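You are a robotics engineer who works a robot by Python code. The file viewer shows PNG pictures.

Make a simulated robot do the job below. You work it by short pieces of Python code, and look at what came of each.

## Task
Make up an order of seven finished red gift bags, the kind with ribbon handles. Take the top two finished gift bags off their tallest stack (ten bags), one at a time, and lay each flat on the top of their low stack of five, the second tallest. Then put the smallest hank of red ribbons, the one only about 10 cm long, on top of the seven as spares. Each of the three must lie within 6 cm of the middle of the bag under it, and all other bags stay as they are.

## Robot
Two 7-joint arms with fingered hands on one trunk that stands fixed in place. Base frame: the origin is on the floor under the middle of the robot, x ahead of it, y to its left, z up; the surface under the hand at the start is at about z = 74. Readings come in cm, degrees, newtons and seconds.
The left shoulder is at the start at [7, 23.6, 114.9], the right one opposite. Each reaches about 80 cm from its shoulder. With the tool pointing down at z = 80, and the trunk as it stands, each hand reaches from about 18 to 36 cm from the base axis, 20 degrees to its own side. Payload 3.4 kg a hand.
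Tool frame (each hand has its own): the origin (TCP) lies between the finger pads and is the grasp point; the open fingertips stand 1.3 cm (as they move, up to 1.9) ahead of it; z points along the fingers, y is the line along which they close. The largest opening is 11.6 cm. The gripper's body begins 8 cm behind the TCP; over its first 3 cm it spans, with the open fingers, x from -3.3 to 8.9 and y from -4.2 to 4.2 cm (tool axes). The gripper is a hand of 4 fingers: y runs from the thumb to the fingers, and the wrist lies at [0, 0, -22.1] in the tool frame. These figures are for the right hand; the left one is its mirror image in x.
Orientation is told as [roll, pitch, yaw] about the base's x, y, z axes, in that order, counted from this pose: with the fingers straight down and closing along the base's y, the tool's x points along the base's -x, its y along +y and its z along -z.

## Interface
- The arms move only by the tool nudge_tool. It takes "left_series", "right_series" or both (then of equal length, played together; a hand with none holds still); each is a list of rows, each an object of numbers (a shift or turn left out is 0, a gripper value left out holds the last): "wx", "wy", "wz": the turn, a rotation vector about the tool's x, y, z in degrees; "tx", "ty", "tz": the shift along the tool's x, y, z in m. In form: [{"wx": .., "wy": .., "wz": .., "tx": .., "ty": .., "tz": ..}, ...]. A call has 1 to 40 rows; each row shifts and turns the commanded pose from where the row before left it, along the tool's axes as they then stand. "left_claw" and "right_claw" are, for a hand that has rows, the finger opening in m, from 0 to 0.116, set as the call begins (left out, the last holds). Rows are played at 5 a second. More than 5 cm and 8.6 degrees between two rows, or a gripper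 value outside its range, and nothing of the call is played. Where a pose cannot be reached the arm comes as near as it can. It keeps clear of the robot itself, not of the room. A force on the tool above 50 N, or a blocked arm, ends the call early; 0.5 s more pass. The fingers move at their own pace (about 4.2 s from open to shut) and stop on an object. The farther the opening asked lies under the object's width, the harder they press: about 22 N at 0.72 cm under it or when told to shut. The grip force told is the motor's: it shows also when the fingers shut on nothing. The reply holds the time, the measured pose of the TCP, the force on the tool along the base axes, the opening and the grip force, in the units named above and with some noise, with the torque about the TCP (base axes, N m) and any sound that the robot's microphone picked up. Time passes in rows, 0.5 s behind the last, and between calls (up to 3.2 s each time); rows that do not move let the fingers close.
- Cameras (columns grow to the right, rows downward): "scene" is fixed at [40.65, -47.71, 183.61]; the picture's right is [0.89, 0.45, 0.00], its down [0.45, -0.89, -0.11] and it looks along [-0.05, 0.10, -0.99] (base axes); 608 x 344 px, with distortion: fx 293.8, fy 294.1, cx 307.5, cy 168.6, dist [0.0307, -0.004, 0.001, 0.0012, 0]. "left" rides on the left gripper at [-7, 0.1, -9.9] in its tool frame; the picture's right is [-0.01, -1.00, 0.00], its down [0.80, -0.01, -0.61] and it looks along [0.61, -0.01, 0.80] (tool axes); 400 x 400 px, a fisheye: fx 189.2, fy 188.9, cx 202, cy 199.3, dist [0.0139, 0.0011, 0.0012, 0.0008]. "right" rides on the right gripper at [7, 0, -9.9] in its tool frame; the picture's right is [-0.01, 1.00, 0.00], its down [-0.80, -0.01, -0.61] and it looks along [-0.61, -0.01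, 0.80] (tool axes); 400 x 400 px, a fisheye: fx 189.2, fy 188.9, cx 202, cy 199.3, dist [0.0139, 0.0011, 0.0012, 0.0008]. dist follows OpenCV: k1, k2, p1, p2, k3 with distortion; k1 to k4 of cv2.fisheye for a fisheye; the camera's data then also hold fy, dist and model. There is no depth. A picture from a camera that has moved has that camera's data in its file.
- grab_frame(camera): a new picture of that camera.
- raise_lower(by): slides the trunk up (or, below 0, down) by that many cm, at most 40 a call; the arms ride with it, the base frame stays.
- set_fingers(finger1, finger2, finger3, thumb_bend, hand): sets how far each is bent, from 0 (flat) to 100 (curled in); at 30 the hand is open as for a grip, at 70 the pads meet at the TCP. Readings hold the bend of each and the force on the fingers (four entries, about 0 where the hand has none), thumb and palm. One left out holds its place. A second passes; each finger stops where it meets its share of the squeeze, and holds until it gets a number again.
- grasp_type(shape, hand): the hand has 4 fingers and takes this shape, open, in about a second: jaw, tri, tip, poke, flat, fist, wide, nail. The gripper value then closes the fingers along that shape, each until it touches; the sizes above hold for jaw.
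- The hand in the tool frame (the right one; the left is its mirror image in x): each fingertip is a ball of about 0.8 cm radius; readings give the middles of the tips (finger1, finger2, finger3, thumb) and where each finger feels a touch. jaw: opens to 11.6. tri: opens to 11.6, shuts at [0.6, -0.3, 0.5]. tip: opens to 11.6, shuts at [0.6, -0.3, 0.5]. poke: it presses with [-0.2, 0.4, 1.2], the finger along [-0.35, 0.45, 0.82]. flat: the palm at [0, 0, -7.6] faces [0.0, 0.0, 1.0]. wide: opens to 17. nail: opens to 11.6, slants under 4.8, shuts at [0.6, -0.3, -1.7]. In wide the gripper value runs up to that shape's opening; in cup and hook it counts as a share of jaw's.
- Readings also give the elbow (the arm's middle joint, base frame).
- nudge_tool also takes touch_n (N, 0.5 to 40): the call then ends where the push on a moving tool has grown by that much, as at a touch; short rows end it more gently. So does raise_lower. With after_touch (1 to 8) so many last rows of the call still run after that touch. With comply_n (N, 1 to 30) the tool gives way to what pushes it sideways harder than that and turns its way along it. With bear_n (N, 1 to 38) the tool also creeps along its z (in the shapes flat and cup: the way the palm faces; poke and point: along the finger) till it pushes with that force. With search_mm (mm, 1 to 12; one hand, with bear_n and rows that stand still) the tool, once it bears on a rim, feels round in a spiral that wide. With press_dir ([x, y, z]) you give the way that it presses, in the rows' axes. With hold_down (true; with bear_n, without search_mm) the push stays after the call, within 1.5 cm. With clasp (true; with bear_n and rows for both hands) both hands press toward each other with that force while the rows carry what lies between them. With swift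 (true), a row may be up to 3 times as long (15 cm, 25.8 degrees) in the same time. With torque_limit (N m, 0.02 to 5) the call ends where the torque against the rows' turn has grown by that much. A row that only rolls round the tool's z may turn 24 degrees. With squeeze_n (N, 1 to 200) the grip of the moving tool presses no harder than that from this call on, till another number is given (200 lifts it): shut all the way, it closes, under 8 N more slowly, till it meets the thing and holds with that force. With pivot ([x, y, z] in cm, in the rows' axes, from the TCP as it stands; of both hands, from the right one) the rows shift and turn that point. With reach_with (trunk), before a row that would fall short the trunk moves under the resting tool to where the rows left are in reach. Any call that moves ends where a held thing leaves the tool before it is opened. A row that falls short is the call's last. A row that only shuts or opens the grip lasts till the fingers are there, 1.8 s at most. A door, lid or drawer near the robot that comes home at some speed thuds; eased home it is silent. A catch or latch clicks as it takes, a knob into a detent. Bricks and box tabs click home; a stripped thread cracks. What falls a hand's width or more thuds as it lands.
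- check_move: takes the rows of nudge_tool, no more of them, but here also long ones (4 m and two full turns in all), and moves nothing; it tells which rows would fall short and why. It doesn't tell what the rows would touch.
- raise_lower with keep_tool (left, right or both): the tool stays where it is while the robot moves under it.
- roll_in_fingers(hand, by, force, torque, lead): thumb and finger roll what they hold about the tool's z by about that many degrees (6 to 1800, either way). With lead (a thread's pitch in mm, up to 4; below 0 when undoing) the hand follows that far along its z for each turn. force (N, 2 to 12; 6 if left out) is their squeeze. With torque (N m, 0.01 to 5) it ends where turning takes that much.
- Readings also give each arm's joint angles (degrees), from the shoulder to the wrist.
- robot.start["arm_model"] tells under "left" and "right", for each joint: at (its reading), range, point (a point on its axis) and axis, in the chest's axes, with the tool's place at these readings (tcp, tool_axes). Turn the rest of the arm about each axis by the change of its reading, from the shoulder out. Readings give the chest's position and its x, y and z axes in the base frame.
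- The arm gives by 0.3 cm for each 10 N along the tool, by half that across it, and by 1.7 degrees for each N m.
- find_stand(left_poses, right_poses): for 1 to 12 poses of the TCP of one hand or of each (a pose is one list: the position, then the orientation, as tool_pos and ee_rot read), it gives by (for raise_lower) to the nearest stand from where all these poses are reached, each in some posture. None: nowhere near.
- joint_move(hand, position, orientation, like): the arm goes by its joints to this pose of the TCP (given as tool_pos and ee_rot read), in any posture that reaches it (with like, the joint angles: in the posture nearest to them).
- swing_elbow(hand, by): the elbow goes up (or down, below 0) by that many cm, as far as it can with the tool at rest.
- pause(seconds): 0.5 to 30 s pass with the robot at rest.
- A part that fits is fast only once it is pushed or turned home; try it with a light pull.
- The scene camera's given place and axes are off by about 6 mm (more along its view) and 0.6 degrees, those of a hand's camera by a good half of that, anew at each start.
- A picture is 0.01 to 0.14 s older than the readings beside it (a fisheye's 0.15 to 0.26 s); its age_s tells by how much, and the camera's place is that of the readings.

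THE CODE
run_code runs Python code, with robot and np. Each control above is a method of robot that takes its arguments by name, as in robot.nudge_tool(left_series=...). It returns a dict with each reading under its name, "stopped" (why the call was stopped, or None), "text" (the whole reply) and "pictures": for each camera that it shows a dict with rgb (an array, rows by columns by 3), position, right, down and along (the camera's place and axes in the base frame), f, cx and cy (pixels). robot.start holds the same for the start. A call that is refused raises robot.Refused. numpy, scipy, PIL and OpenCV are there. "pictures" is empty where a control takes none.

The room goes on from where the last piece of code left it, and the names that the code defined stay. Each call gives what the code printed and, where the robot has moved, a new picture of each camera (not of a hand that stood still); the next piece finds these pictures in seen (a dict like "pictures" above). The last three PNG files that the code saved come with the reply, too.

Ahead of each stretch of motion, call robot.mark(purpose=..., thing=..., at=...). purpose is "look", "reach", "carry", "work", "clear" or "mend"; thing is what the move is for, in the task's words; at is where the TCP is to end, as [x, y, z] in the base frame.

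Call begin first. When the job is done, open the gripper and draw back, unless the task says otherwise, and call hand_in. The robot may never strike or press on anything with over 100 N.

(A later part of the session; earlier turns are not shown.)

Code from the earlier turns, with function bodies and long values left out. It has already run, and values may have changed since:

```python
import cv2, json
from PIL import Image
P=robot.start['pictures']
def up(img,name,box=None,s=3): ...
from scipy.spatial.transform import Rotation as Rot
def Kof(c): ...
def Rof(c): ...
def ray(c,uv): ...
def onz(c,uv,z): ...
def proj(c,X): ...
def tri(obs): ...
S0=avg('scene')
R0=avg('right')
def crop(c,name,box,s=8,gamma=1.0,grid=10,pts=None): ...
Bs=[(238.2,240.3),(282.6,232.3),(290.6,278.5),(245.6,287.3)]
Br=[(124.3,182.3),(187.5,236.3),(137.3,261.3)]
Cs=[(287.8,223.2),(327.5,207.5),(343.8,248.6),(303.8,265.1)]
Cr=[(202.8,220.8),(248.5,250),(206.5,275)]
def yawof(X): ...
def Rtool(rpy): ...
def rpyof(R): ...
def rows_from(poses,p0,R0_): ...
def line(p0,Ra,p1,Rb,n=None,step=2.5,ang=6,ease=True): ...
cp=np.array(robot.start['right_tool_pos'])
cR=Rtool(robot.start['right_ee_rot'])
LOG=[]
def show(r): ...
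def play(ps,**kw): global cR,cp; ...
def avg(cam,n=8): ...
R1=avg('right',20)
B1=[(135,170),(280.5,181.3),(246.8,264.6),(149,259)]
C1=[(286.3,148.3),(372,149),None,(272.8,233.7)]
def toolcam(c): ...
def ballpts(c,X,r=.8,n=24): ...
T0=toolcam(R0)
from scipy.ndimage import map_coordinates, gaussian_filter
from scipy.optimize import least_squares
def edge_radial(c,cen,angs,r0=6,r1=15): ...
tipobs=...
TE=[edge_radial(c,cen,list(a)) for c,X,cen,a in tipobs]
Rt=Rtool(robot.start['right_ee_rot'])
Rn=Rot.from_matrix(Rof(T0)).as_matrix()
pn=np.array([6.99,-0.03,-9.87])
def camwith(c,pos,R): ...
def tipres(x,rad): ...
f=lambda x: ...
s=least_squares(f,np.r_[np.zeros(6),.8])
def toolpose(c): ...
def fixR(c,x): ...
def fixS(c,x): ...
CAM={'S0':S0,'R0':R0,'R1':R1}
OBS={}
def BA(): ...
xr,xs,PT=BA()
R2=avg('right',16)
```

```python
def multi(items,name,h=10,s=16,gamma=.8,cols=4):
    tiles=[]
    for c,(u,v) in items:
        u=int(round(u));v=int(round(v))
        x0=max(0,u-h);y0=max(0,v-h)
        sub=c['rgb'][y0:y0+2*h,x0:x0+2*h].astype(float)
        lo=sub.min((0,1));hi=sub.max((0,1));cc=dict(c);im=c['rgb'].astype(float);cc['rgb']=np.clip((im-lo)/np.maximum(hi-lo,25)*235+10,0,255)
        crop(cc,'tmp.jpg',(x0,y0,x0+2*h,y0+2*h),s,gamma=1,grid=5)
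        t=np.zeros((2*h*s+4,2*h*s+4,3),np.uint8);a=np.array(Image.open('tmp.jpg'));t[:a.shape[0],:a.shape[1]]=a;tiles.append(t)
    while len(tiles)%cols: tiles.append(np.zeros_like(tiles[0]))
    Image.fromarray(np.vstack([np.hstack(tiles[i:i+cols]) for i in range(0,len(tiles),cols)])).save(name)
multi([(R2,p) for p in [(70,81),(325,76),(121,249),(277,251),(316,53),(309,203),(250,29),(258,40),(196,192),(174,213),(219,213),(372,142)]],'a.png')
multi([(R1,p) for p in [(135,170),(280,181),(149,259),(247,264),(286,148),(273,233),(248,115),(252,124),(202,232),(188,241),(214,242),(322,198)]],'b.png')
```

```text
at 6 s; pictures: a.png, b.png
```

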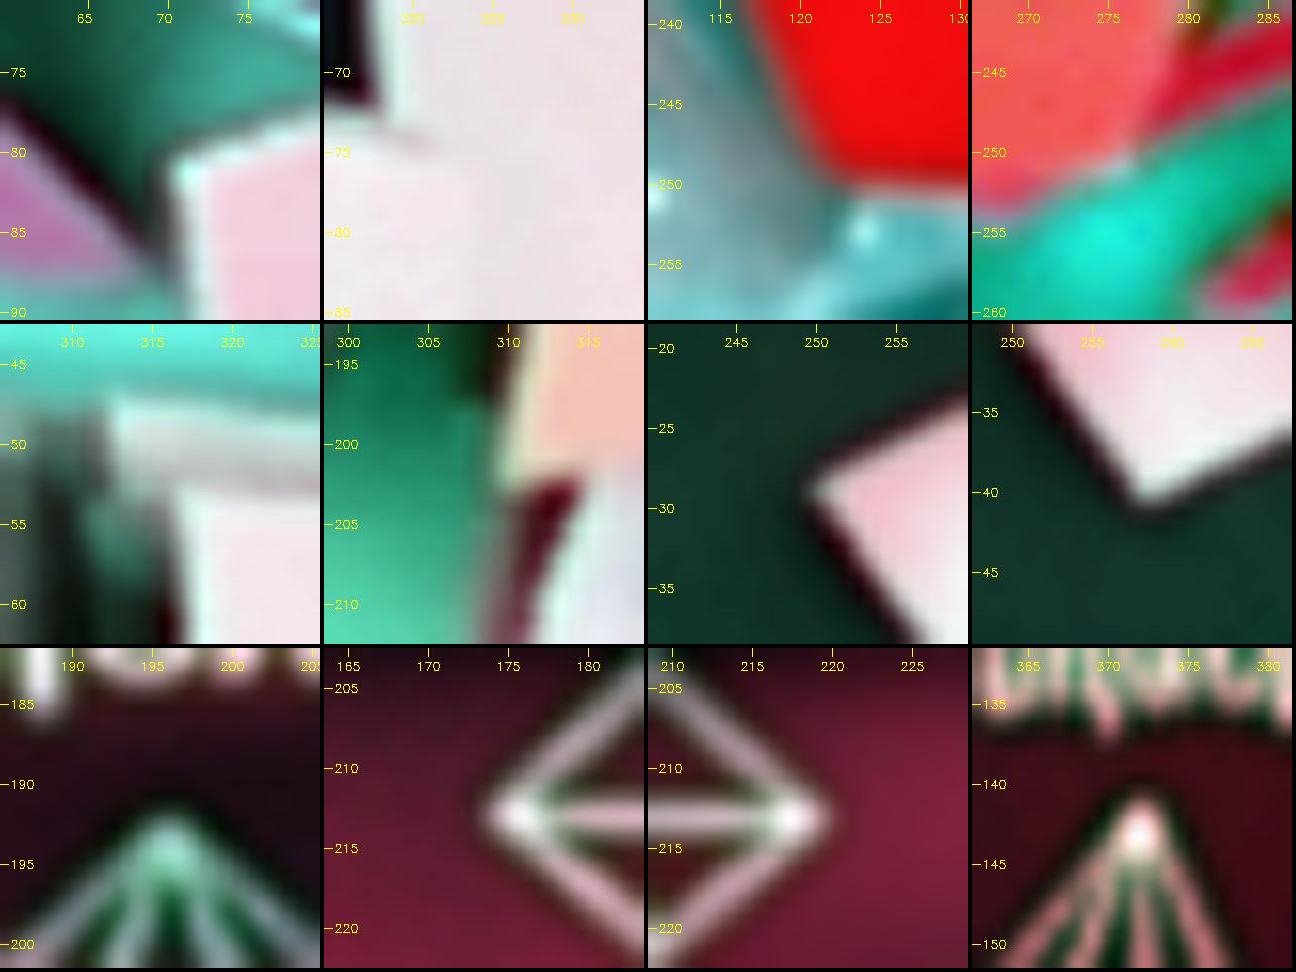

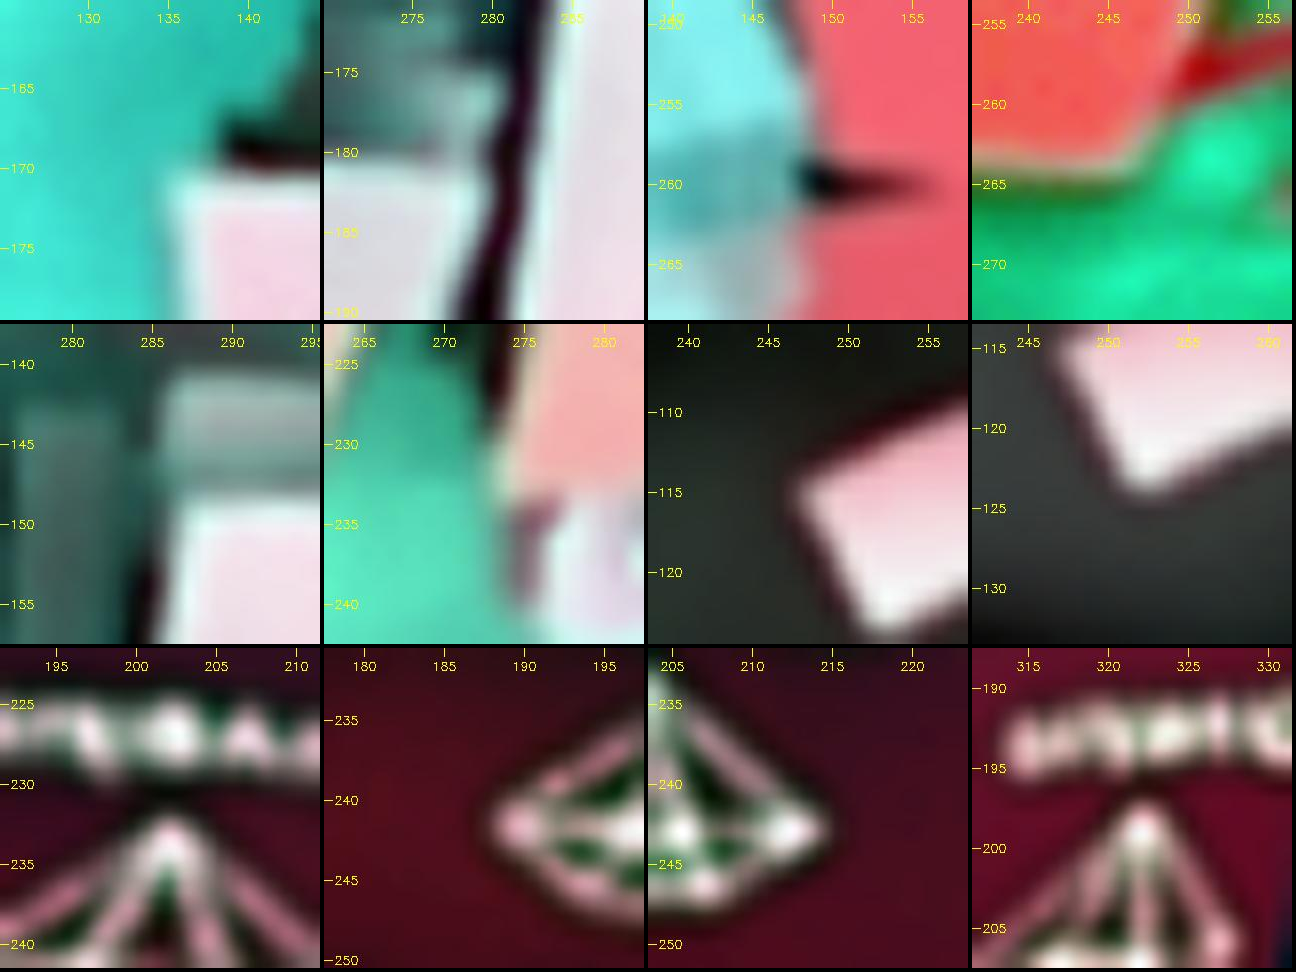

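```python
CAM['R2']=R2
for n,p in zip(['B0','B1','B3','B2','C0','C3'],[(69.9,80.2),(324.8,75.6),(121.3,249.6),(276.6,250.8),(315.9,52.6),(308.9,203.3)]): OBS[n]['R2']=p
OBS['B1']['R1']=(280.3,180.8);OBS['B3']['R1']=(149,258.6);OBS['B2']['R1']=(246.6,264.4)
OBS['rib']['R2']=(253.6,35);OBS['rib']['R1']=(249.3,119.6)
OBS['l0']={'R1':(202,233.0),'R2':(196,193.2)}
OBS['l1']={'R1':(188.9,241.5),'R2':(174.8,212.9)}
OBS['l2']={'R1':(213.4,242.8),'R2':(218.3,213.1)}
OBS['lc']={'R1':(322.1,198.3),'R2':(372,142.4)}
xr,xs,PT=BA()
for n in 'BC':
    X=np.array([PT[n+str(i)] for i in range(4)]);print(n,np.linalg.norm(X-np.roll(X,-1,0),axis=1),X.mean(0),yawof(X))
c=fixR(R2,xr);p,Rt=toolpose(R2)
for z in (83.5,83.75,84):
    X=onz(c,[OBS['B%d'%i]['R2'] for i in range(4)],z);print(z,np.linalg.norm(X-np.roll(X,-1,0),axis=1),X.mean(0),yawof(X),((X-p)@Rt).ravel())
```

```text
B0 [ 26.37 -69.09  83.66] [-0.04  0.21 -0.02 -0.19  0.6   0.07 -0.15  0.22]
C0 [ 38.71 -57.    79.17] [ 0.18  0.13 -0.42 -0.02  0.16 -0.01  0.21 -0.03]
B1 [ 38.52 -59.88  83.69] [ 0.24 -0.49 -0.46 -0.1   0.18  0.33  0.08  0.07]
C1 [ 48.73 -45.7   79.46] [-0.1  -0.25 -0.37  0.2   0.46  0.21]
B2 [ 47.71 -72.1   83.9 ] [ 0.09 -0.09 -0.04 -0.7   0.26  0.53 -0.2   0.33]
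C2 [ 60.09 -55.99  79.65] [-0.02  0.05  0.04 -0.01]
B3 [ 35.54 -81.24  83.87] [-0.5   0.03  0.35 -0.3  -0.07  0.19]
C3 [ 50.14 -67.3   79.41] [ 0.01  0.24 -0.25  0.04  0.19 -0.12]
rib [ 34.53 -58.09  73.72] [ 0.23  0.12 -0.12  0.02 -0.37 -0.11  0.25 -0.07]
l0 [ 37.49 -71.21  83.91] [ 0.14 -0.05 -0.07  0.03]
l1 [ 37.22 -73.51  84.06] [ 0.08 -0.06 -0.04  0.04]
l2 [ 39.77 -71.57  84.08] [-0.22  0.04  0.12 -0.03]
lc [ 50.24 -57.02  79.26] [-0.14 -0.15  0.11  0.08]
[-0.3   0.44  0.79  0.15 -0.06 -0.18  0.77  0.11  0.32  1.41  0.23 -0.37
 -0.23]
[0.03 0.03 0.04 0.1  0.09 0.07 0.02 0.52 0.52 0.67 0.28 0.28 0.26 0.04
 0.04 0.07 0.06 0.06 0.12]
B [15.25 15.3  15.22 15.22] [ 37.03 -70.58  83.78] (np.float64(-52.95301713854171), np.float64(-53.02751837252736))
C [15.11 15.34 15.07 15.38] [ 49.42 -56.5   79.42] (np.float64(-41.46485798268403), np.float64(-42.09005196709205))
83.5 [15.47 15.81 15.77 15.72] [ 37.18 -70.76  83.5 ] (np.float64(-53.00073471999913), np.float64(-53.03394213662291)) [ 7.56 -7.78  1.9   7.6   7.69  1.85 -8.21  7.82  1.79 -8.16 -7.94  1.85]
83.75 [15.12 15.45 15.41 15.36] [ 37.09 -70.63  83.75] (np.float64(-53.0007347199991), np.float64(-53.03394213662291)) [ 7.54 -7.59  1.65  7.58  7.52  1.6  -7.87  7.65  1.55 -7.82 -7.75  1.6 ]
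84 [14.76 15.09 15.05 15.  ] [ 37.   -70.49  84.  ] (np.float64(-53.00073471999913), np.float64(-53.033942136622926)) [ 7.52 -7.41  1.4   7.56  7.36  1.35 -7.53  7.48  1.3  -7.48 -7.56  1.35]
at 6 s; pictures: none, as the robot has not moved
```

```python
Bm=np.array([37.05,-70.58,83.8]);ya=np.radians(-53);uB=np.array([np.cos(ya),np.sin(ya),0]);vB=np.array([-np.sin(ya),np.cos(ya),0]);ez=np.array([0,0,1.])
def rect(c,o,a,b,ar,br,s=50,gamma=.6):
    A,B=np.meshgrid(np.arange(ar[0],ar[1],1/s),np.arange(br[0],br[1],1/s))
    X=o+A[...,None]*a+B[...,None]*b
    uv=proj(c,X.reshape(-1,3)).reshape(A.shape+(2,)).astype(np.float32)
    im=cv2.remap(c['rgb'],uv[...,0],uv[...,1],cv2.INTER_CUBIC);im=(255*(im/255.)**gamma).astype(np.uint8)
    for x in range(int(np.ceil(ar[0])),int(ar[1])+1):
        X=int((x-ar[0])*s);cv2.line(im,(X,0),(X,8),(255,255,0),1);cv2.putText(im,str(x),(X-6,22),0,.4,(255,255,0),1)
    for y in range(int(np.ceil(br[0])),int(br[1])+1):
        Y=int((y-br[0])*s);cv2.line(im,(0,Y),(8,Y),(255,255,0),1);cv2.putText(im,str(y),(10,Y+4),0,.4,(255,255,0),1)
    return im
a=rect(fixR(R1,xr),Bm-7.6*uB,vB,-ez,(-10,11),(-1,11),60)
b=rect(fixR(R0,xr),Bm-7.6*uB,vB,-ez,(-10,11),(-1,11),60)
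Image.fromarray(np.vstack([a,b])).save('a.png')
Image.fromarray(rect(fixS(S0,xs),Bm,vB,uB,(-10,13),(-10,13),50,gamma=1.2)).save('b.png')
```

```text
at 6 s; pictures: a.png, b.png
```

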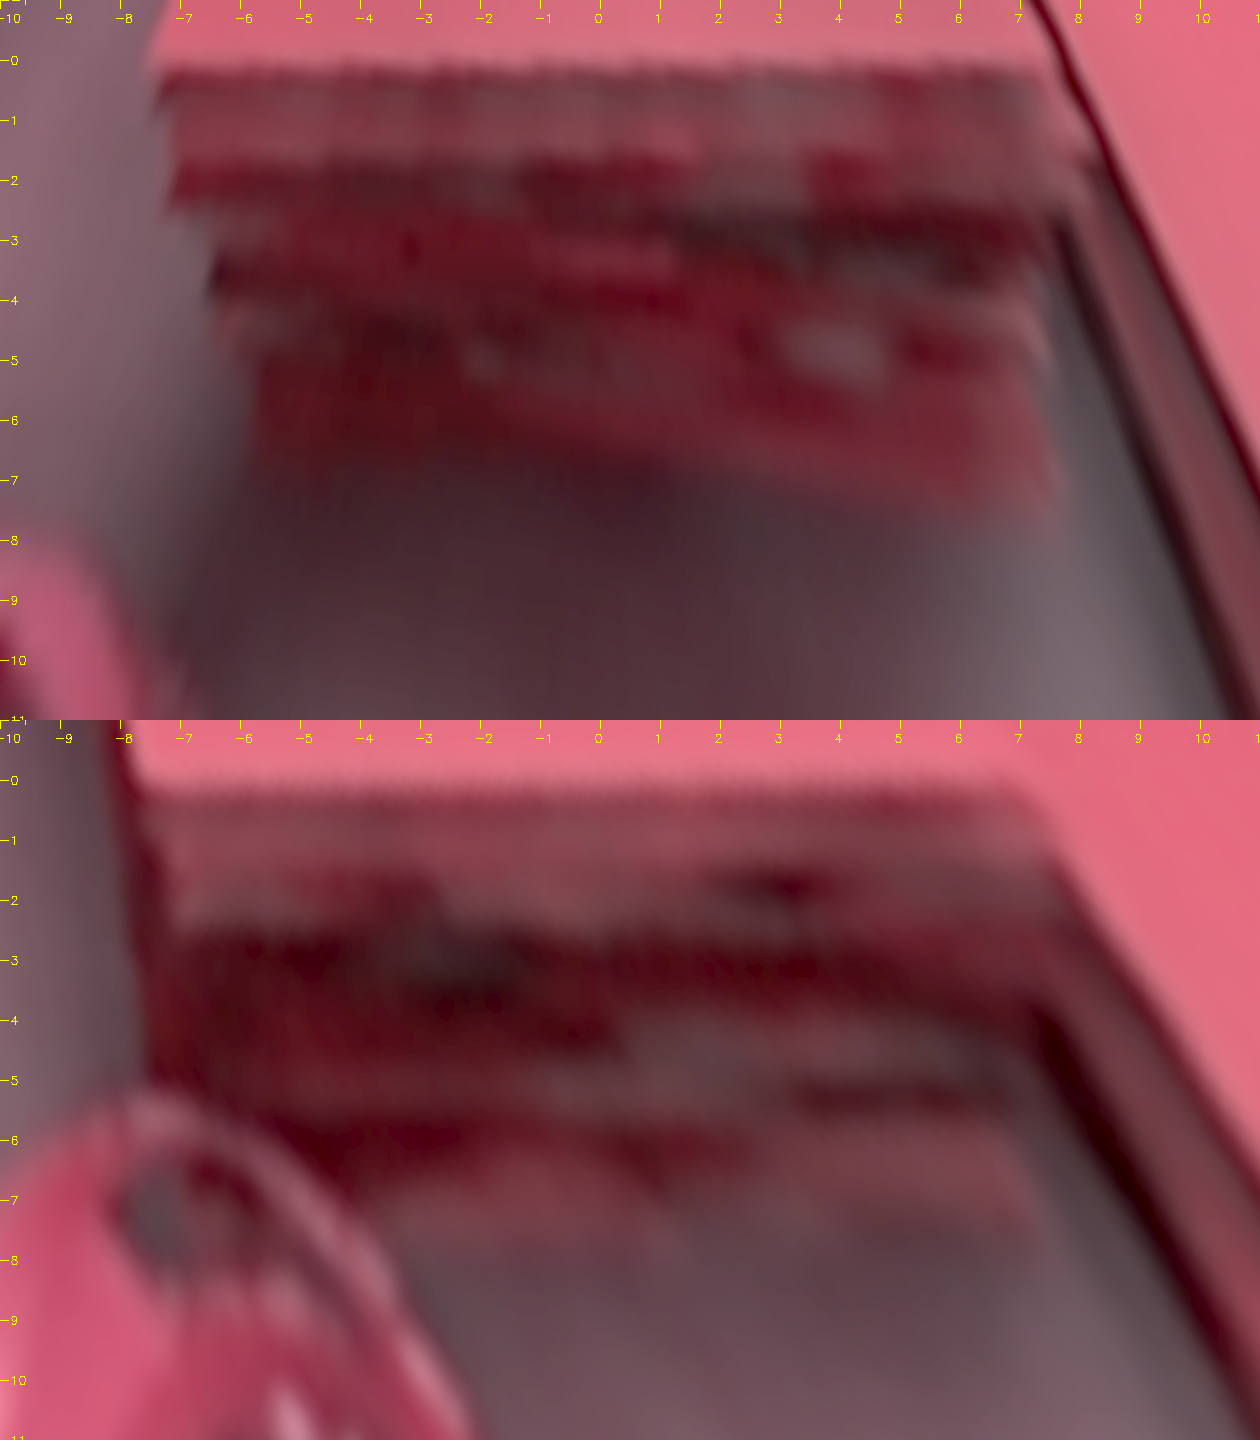

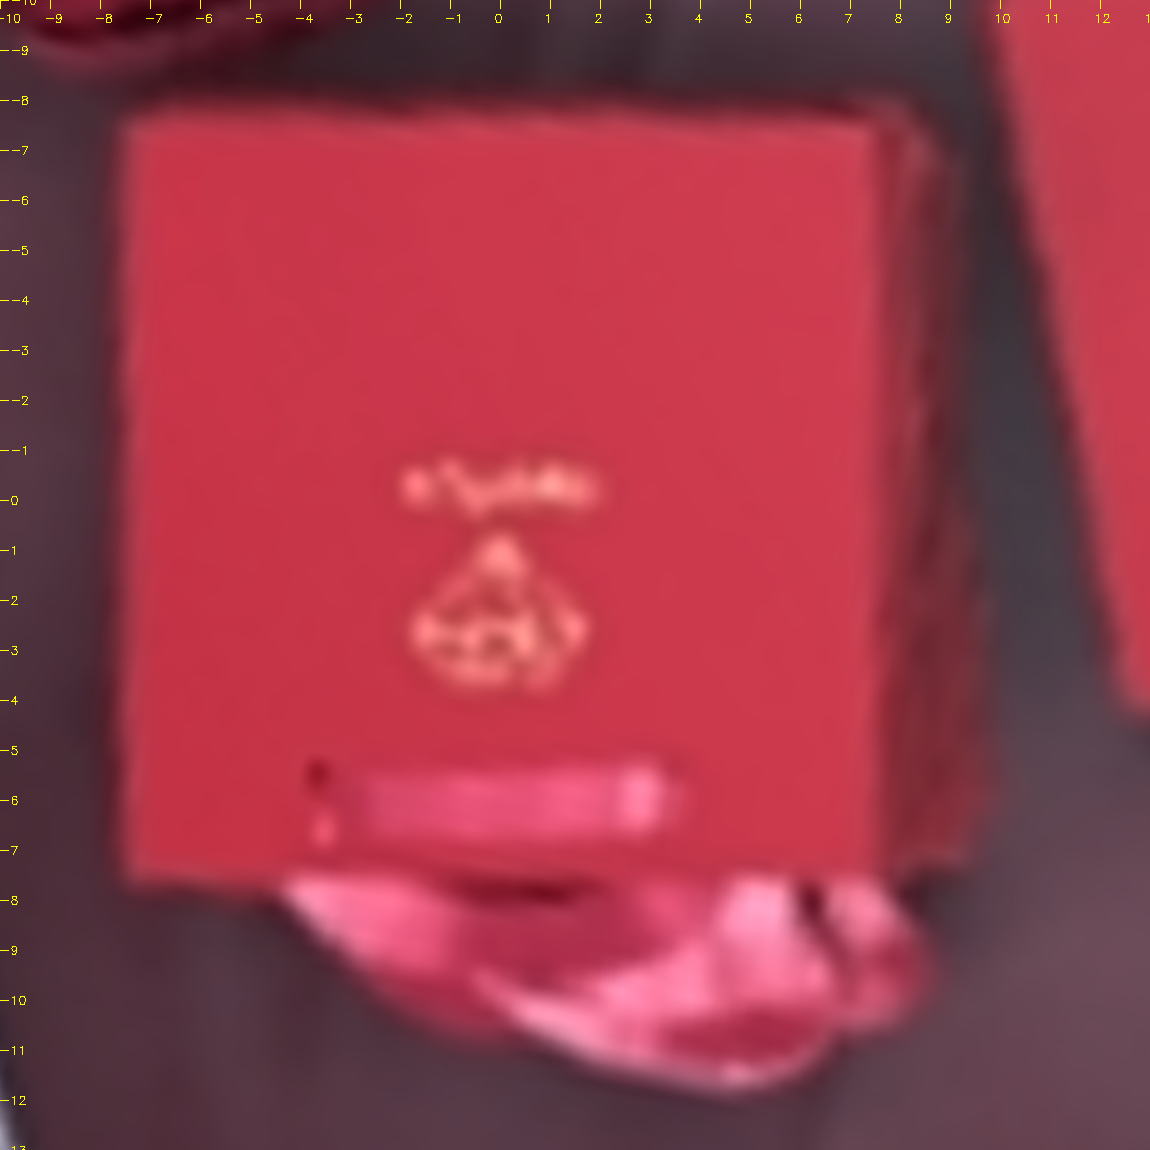

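```python
g=Bm+0.25*vB+0.2*uB;g[2]=83.0
robot.mark(purpose='reach',thing='top finished gift bag of the tallest stack',at=[float(v) for v in g])
r=play(line(cp,cR,g,Rtool([0,0,-53.3]),n=5),right_claw=0.163,touch_n=4)
R3=avg('right',10);print(toolpose(R3)[0],rpyof(toolpose(R3)[1]))
crop(R3,'a.png',(0,0,400,400),3,grid=20,pts=proj(fixR(R3,xr),[PT['B%d'%i] for i in range(4)]+[PT['l%d'%i] for i in range(3)]))
```

```text
t 7.9 stop None pos [37.21, -70.65, 83.06] rot [0.2, 0.2, -53.3] F [-0.2, -0.4, -0.2] M [0.02, 0.0, 0.02]
  w 16.56 gf 0.2 [0.1, 0.1, 0.1, 0.0, 0.0, 0.0] bend [2.0, 2.0, 2.0, 9.0] tips [[1.97, 9.07, -0.97], [-1.83, 9.14, -1.05], [-1.94, -9.06, -0.97], [1.91, -9.11, -1.1]]
  q [93.2, 41.8, 126.1, 37.3, 57.0, 70.1, 70.9] elbow [25.87, -43.66, 114.36] chest [0.38, -0.27, 114.89]
   right joints allow a turn about the tool's z of : [100.0, -250.0]
[ 37.47 -70.51  82.91] [  0.29   0.23 -53.47]
at 8 s; pictures: scene, right, a.png
```

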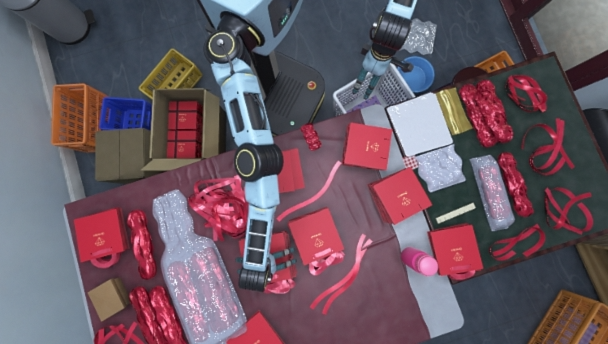

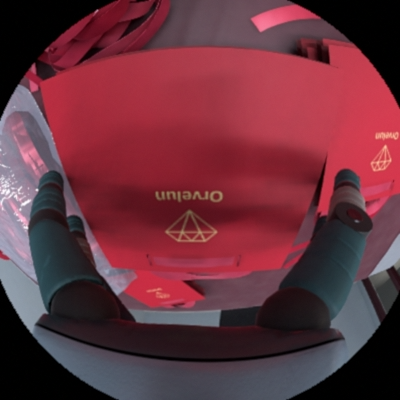

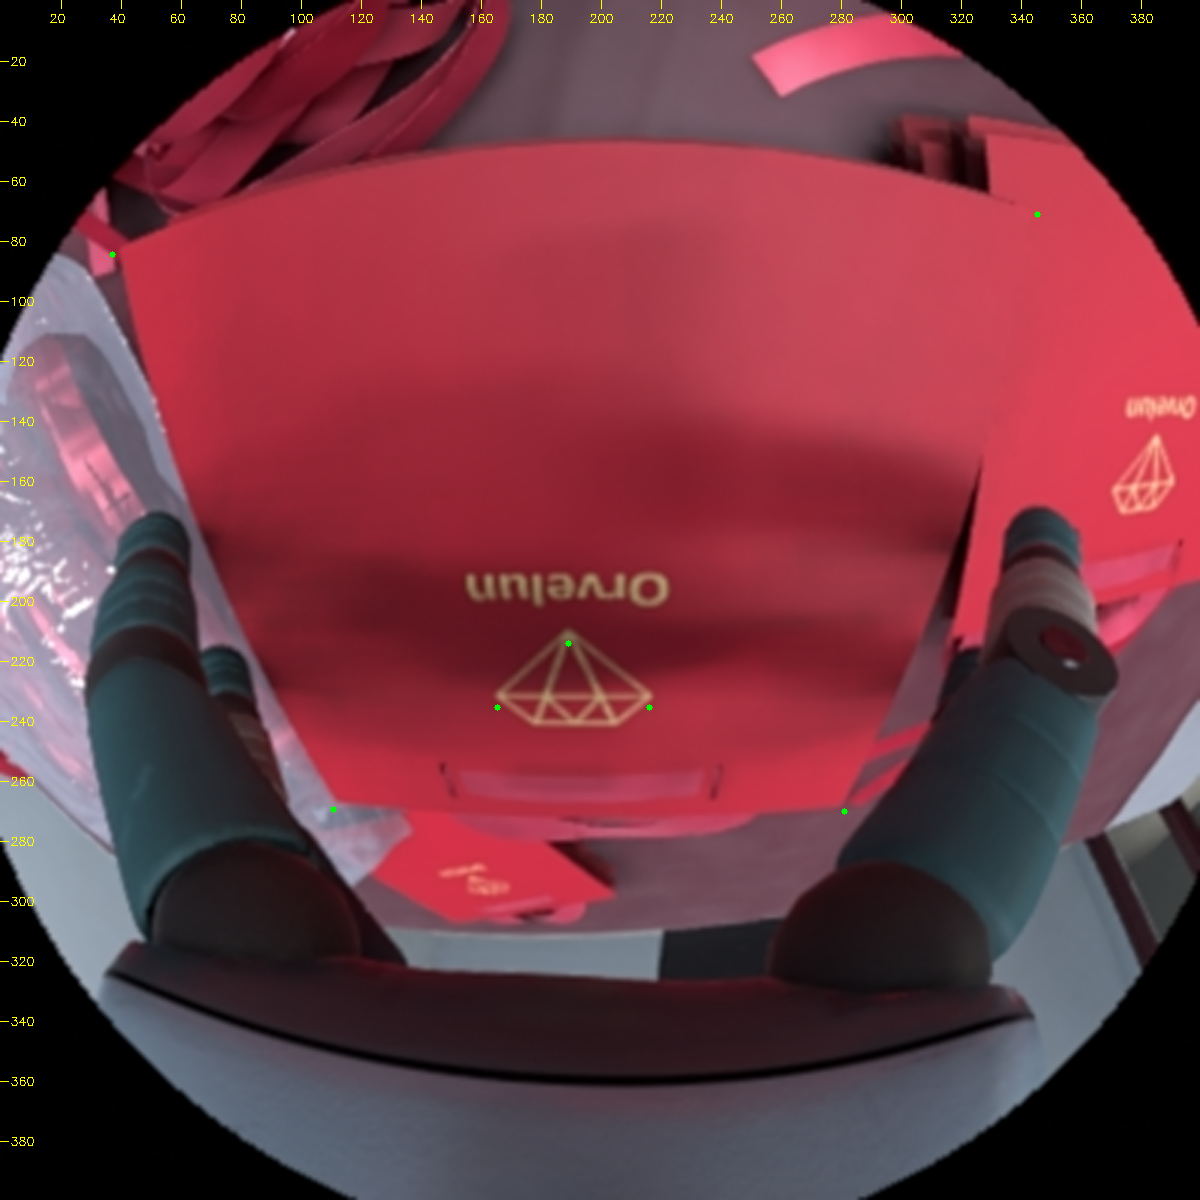

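```python
TC=camwith(R0,pn+xr[:3],Rot.from_rotvec(xr[3:6],degrees=True).as_matrix()@Rn)
def fitbag(uv,W=15.15,H=15.2,cam=TC,x0=(0,0,0)):
    # corners order: near-left, near-right, far-right, far-left, in tool frame
    M=np.array([[H/2,-W/2,0],[H/2,W/2,0],[-H/2,W/2,0],[-H/2,-W/2,0]])
    idx=[i for i,p in enumerate(uv) if p is not None];U=np.array([uv[i] for i in idx])
    f=lambda x:np.r_[(proj(cam,Rot.from_rotvec(x[3:],degrees=True).apply(M[idx])+x[:3])-U).ravel(),x[3:5]/1.5]
    s=least_squares(f,np.r_[x0,0,0,0.]);return s.x,s.fun
multi([(R3,p) for p in [(40,82),(343,69),(281,267),(111,266)]],'a.png',h=12,s=14)
for W in (15,15.2):
    print(fitbag([(39.5,82),(343.5,69.5),(281.5,267.5),(111,266.5)],W,W+.1))
    print(fitbag([OBS['B%d'%i]['R2'] for i in range(4)],W,W+.1))
```

```text
(array([ 0.37, -0.38, -0.78, -0.12, -0.7 , -0.52]), array([-0.09, -0.2 ,  0.05, -0.14, -0.64,  0.11,  0.68,  0.19, -0.08,
       -0.47]))
(array([ 0.01, -0.05,  1.44, -0.36, -0.7 , -0.05]), array([-0.19, -0.22, -0.04,  0.05, -0.27,  0.05,  0.49,  0.06, -0.24,
       -0.47]))
(array([ 0.28, -0.39, -0.67, -0.12, -0.7 , -0.52]), array([-0.09, -0.19,  0.05, -0.14, -0.63,  0.11,  0.67,  0.19, -0.08,
       -0.47]))
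(array([-0.08, -0.06,  1.58, -0.36, -0.71, -0.05]), array([-0.19, -0.21, -0.04,  0.05, -0.27,  0.05,  0.48,  0.06, -0.24,
       -0.47]))
at 8 s; pictures: a.png
```

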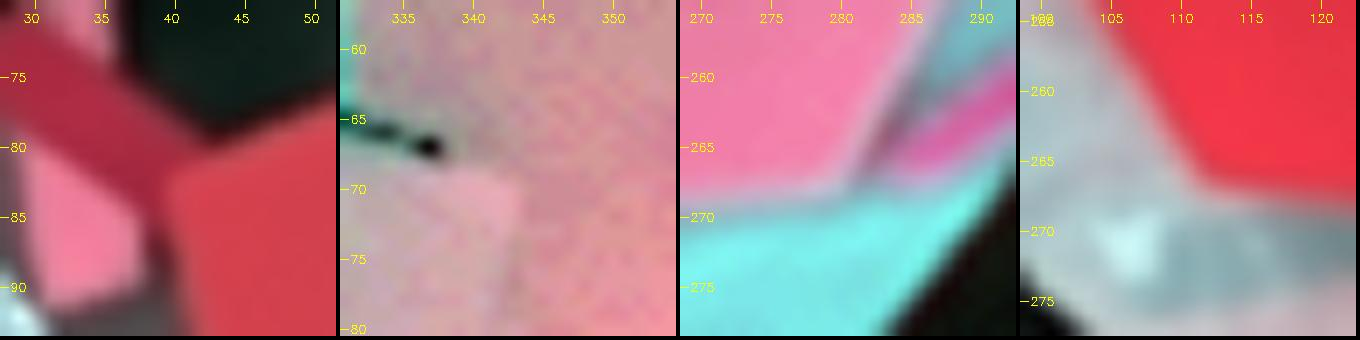

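```python
robot.mark(purpose='reach',thing='top finished gift bag of the tallest stack',at=[float(v) for v in cp])
r=play([(cp,cR)]*4,right_claw=0.135,squeeze_n=5)
R4=avg('right',6)
crop(R4,'a.png',(0,0,400,400),3,grid=20)
print(r['text'])
```

```text
t 9.3 stop None pos [37.22, -70.64, 83.09] rot [0.3, 0.2, -53.3] F [0.3, 0.4, 0.7] M [0.0, -0.04, -0.01]
  w 15.07 gf 4.6 [1.4, 1.4, 1.4, 0.1, 1.4, 0.0] bend [13.0, 13.0, 13.0, 31.0] tips [[1.95, 8.22, -0.56], [-1.98, 8.21, -0.5], [-1.88, -8.14, -0.45], [1.82, -8.13, -0.43]]
  q [93.2, 41.9, 126.1, 37.2, 57.0, 70.2, 70.9] elbow [25.87, -43.66, 114.36] chest [0.37, -0.25, 114.89]
   left_mean force : [-0.2, -0.08, 0.13]
   right_mean force : [0.15, 0.08, 1.03]
   right_touch : [[1.82, 7.28, -0.85], [-1.89, 7.25, -0.71], [-1.86, -7.15, -0.92], [1.8, -7.13, -0.85]]
   right joints allow a turn about the tool's z of : [100.0, -250.0]
time: 9.3
left_tool_pos: [40.77, -4.69, 99.77]
left_ee_rot: [0.1, 0.1, 0.0]
left_ft_force: [0.9, -0.5, -0.4]
left_mean force: [-0.2, -0.08, 0.13]
left_moment: [-0.01, 0.01, -0.02]
left_grip_width: 11.59
left_finger_force: 0.0
left_shape: jaw
left_bend: [30.0, 30.0, 30.0, 30.0]
left_finger forces: [0.1, 0.1, 0.1, 0.0, 0.0, 0.0]
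left_fingertips: [[-1.93, 6.55, 0.58], [1.87, 6.58, 0.46], [1.92, -6.62, 0.47], [-1.95, -6.65, 0.47]]
left_joint angles: [93.1, 8.6, -80.9, 91.7, -86.6, 99.5, -6.4]
left_elbow: [34.39, 24.94, 117.03]
right_tool_pos: [37.22, -70.64, 83.09]
right_ee_rot: [0.3, 0.2, -53.3]
right_ft_force: [0.3, 0.4, 0.7]
right_mean force: [0.15, 0.08, 1.03]
right_moment: [0.0, -0.04, -0.01]
right_grip_width: 15.07
right_finger_force: 4.6
right_shape: wide
right_bend: [13.0, 13.0, 13.0, 31.0]
right_finger forces: [1.4, 1.4, 1.4, 0.1, 1.4, 0.0]
right_fingertips: [[1.95, 8.22, -0.56], [-1.98, 8.21, -0.5], [-1.88, -8.14, -0.45], [1.82, -8.13, -0.43]]
right_touch: [[1.82, 7.28, -0.85], [-1.89, 7.25, -0.71], [-1.86, -7.15, -0.92], [1.8, -7.13, -0.85]]
right_joint angles: [93.2, 41.9, 126.1, 37.2, 57.0, 70.2, 70.9]
right_elbow: [25.87, -43.66, 114.36]
right joints allow a turn about the tool's z of: [100.0, -250.0]
trunk travel left (down, up): [-65.6, 28.4]
chest position: [0.37, -0.25, 114.89]
chest axes: [[1.0, 0.0, -0.0027], [0.0, 1.0, 0.0019], [0.0027, -0.0019, 1.0]]
at 9 s; pictures: scene, right, a.png
```

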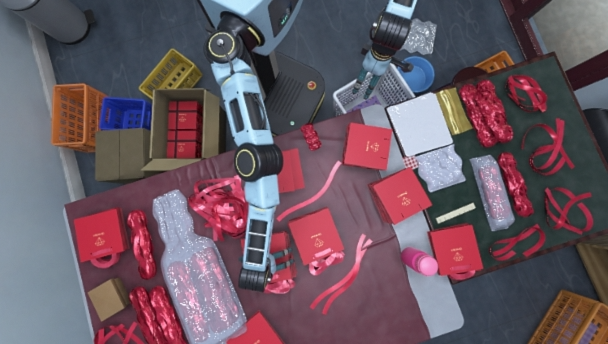

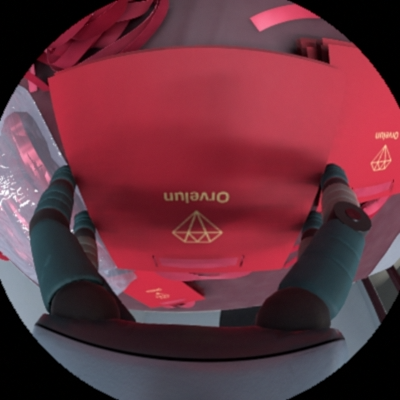

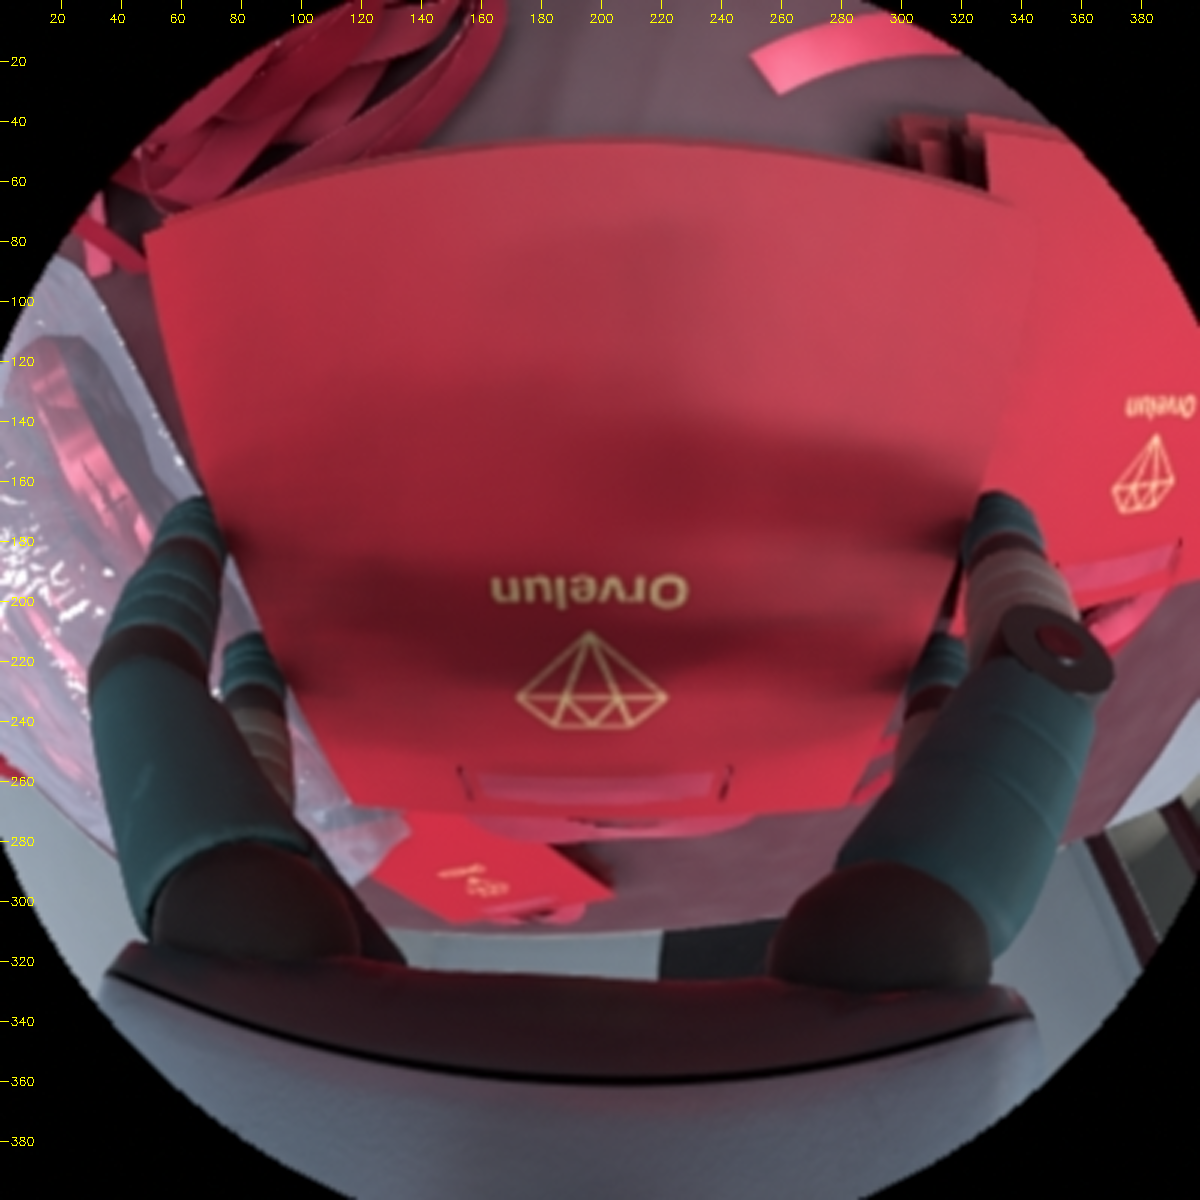

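```python
Cm=np.array([49.4,-56.5,79.3]);yc=np.radians(-41.8);uC=np.array([np.cos(yc),np.sin(yc),0]);vC=np.array([-np.sin(yc),np.cos(yc),0])
robot.mark(purpose='carry',thing='first finished gift bag',at=[49.4,-56.5,79.6])
G1=cp.copy()
r=play([(cp+ez*d,cR) for d in (.3,.9,1.7,2.5,3.0)])
R5=avg('right',8)
crop(R5,'a.png',(0,0,400,400),3,grid=20)
```

```text
t 10.7 stop stopped in row 5 (right hand): the held thing left the tool; the commanded pose is now the measured one pos [37.22, -70.75, 85.86] rot [0.3, 0.2, -53.3] F [0.2, -0.1, 1.0] M [0.01, -0.01, 0.0]
  w 13.75 gf 4.4 [0.0, 0.0, 0.0, 0.0, 0.0, 0.0] bend [21.0, 21.0, 22.0, 32.0] tips [[1.86, 7.54, -0.04], [-1.93, 7.52, -0.12], [-1.92, -7.39, -0.13], [1.95, -7.65, -0.12]]
  q [98.5, 40.3, 122.4, 40.7, 56.0, 71.8, 69.7] elbow [26.14, -43.1, 116.31] chest [0.38, -0.26, 114.89]
   right joints allow a turn about the tool's z of : [100.0, -250.0]
   stopped in row 5 (right hand) : the held thing left the tool; the commanded pose is now the measured one
at 11 s; pictures: scene, right, a.png
```

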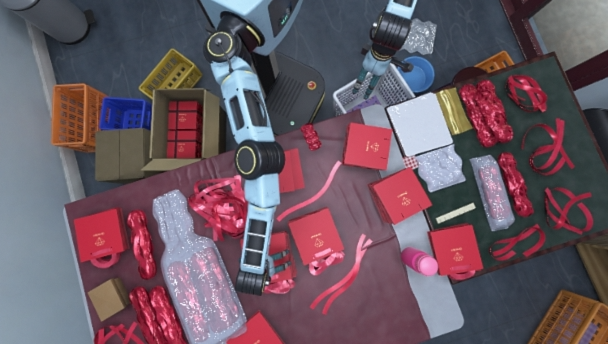

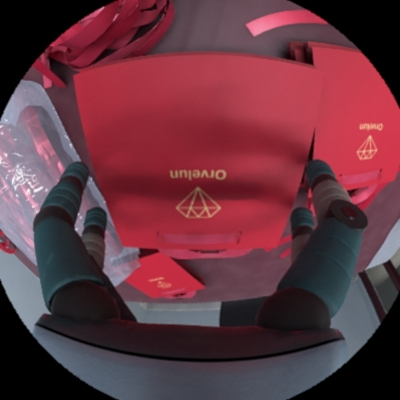

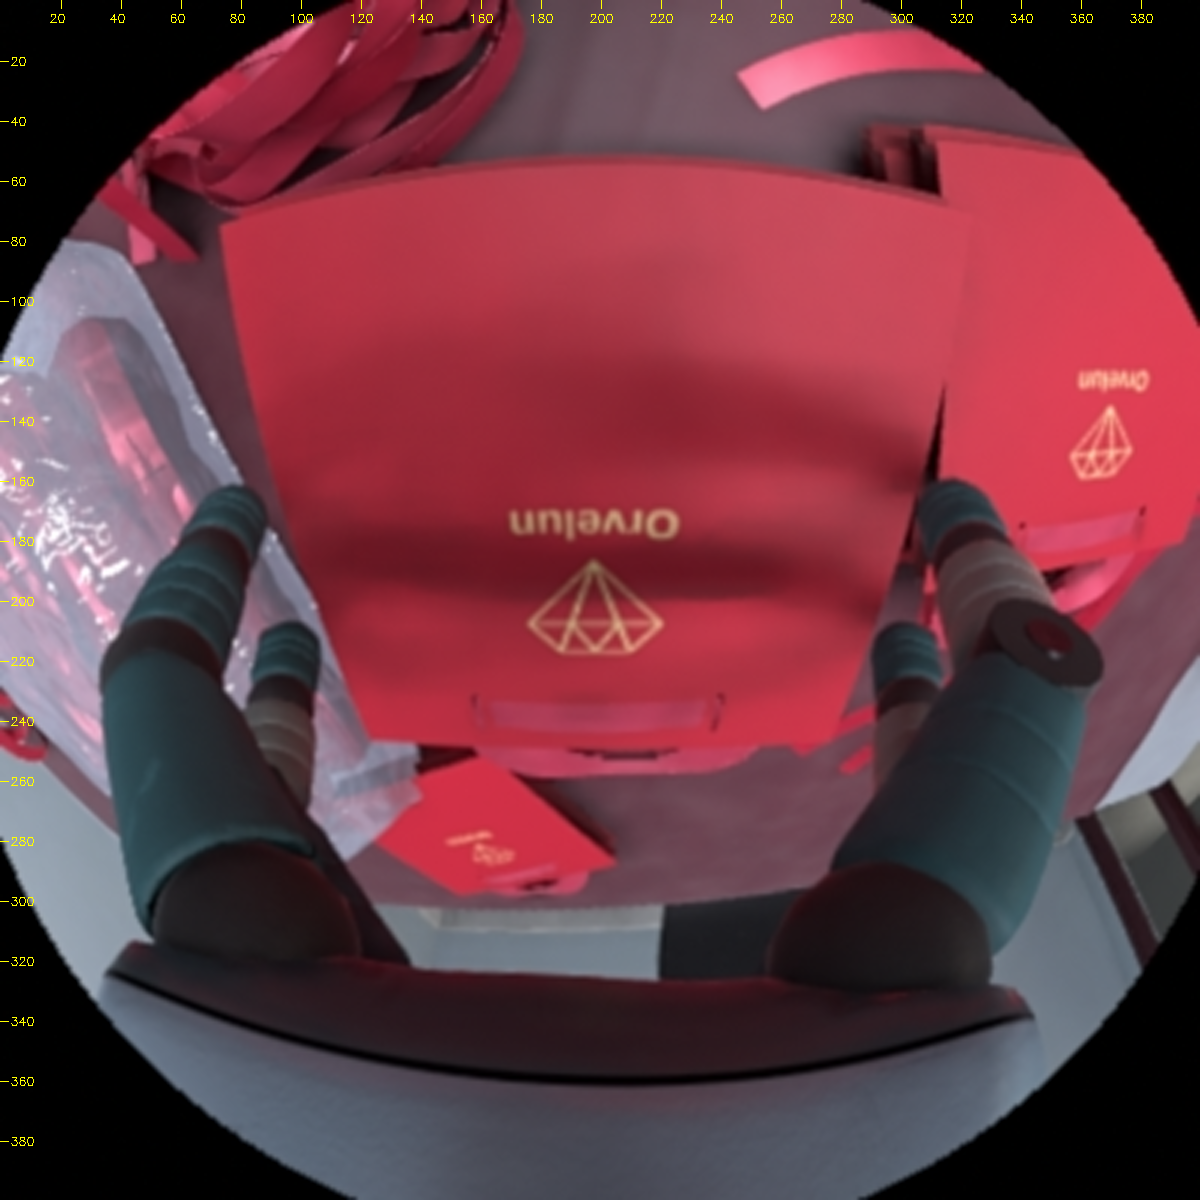

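```python
ims=[]
for c in (R0,R1,R4,R5):
    t=dict(TC);t['rgb']=c['rgb']
    ims.append(rect(t,np.array([1.9,0,0]),np.array([0,1.,0]),ez,(-12,12),(-7,2),55,gamma=.6))
Image.fromarray(np.vstack(ims[:2])).save('a.png');Image.fromarray(np.vstack(ims[2:])).save('b.png')
print(fitbag([(47.5,78),(345.5,73),None,(117,267)],15.1,15.2))
print(fitbag([(73,75.3),(324,70.5),(277,246),(123,245.5)],15.1,15.2))
print(LOG[-1]['text'])
```

```text
(array([ 0.3 ,  0.17, -0.45,  1.56, -0.79, -0.22]), array([ 0.15,  0.28,  0.23, -0.14, -0.29, -0.24,  1.04, -0.53]))
(array([ 0.26,  0.05,  1.83, -0.34, -0.47, -0.19]), array([-0.26, -0.14, -0.18,  0.31,  0.39, -0.02,  0.03, -0.2 , -0.23,
       -0.31]))
time: 10.7
left_tool_pos: [40.77, -4.69, 99.77]
left_ee_rot: [0.1, 0.1, 0.0]
left_ft_force: [-1.0, -0.4, -0.4]
left_moment: [-0.01, -0.03, -0.01]
left_grip_width: 11.59
left_finger_force: 0.0
left_shape: jaw
left_bend: [30.0, 30.0, 30.0, 30.0]
left_finger forces: [0.0, 0.0, 0.0, 0.1, 0.1, 0.0]
left_fingertips: [[-1.93, 6.55, 0.58], [1.87, 6.58, 0.46], [1.92, -6.62, 0.47], [-1.95, -6.65, 0.47]]
left_joint angles: [93.1, 8.6, -80.9, 91.7, -86.6, 99.5, -6.4]
left_elbow: [34.39, 24.94, 117.03]
right_tool_pos: [37.22, -70.75, 85.86]
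right_ee_rot: [0.3, 0.2, -53.3]
right_ft_force: [0.2, -0.1, 1.0]
right_moment: [0.01, -0.01, 0.0]
right_grip_width: 13.75
right_finger_force: 4.4
right_shape: wide
right_bend: [21.0, 21.0, 22.0, 32.0]
right_finger forces: [0.0, 0.0, 0.0, 0.0, 0.0, 0.0]
right_fingertips: [[1.86, 7.54, -0.04], [-1.93, 7.52, -0.12], [-1.92, -7.39, -0.13], [1.95, -7.65, -0.12]]
right_joint angles: [98.5, 40.3, 122.4, 40.7, 56.0, 71.8, 69.7]
right_elbow: [26.14, -43.1, 116.31]
right joints allow a turn about the tool's z of: [100.0, -250.0]
trunk travel left (down, up): [-65.6, 28.4]
chest position: [0.38, -0.26, 114.89]
chest axes: [[1.0, 0.0, -0.0028], [0.0, 1.0, 0.002], [0.0028, -0.002, 1.0]]
stopped in row 5 (right hand): the held thing left the tool; the commanded pose is now the measured one
at 11 s; pictures: a.png, b.png
```

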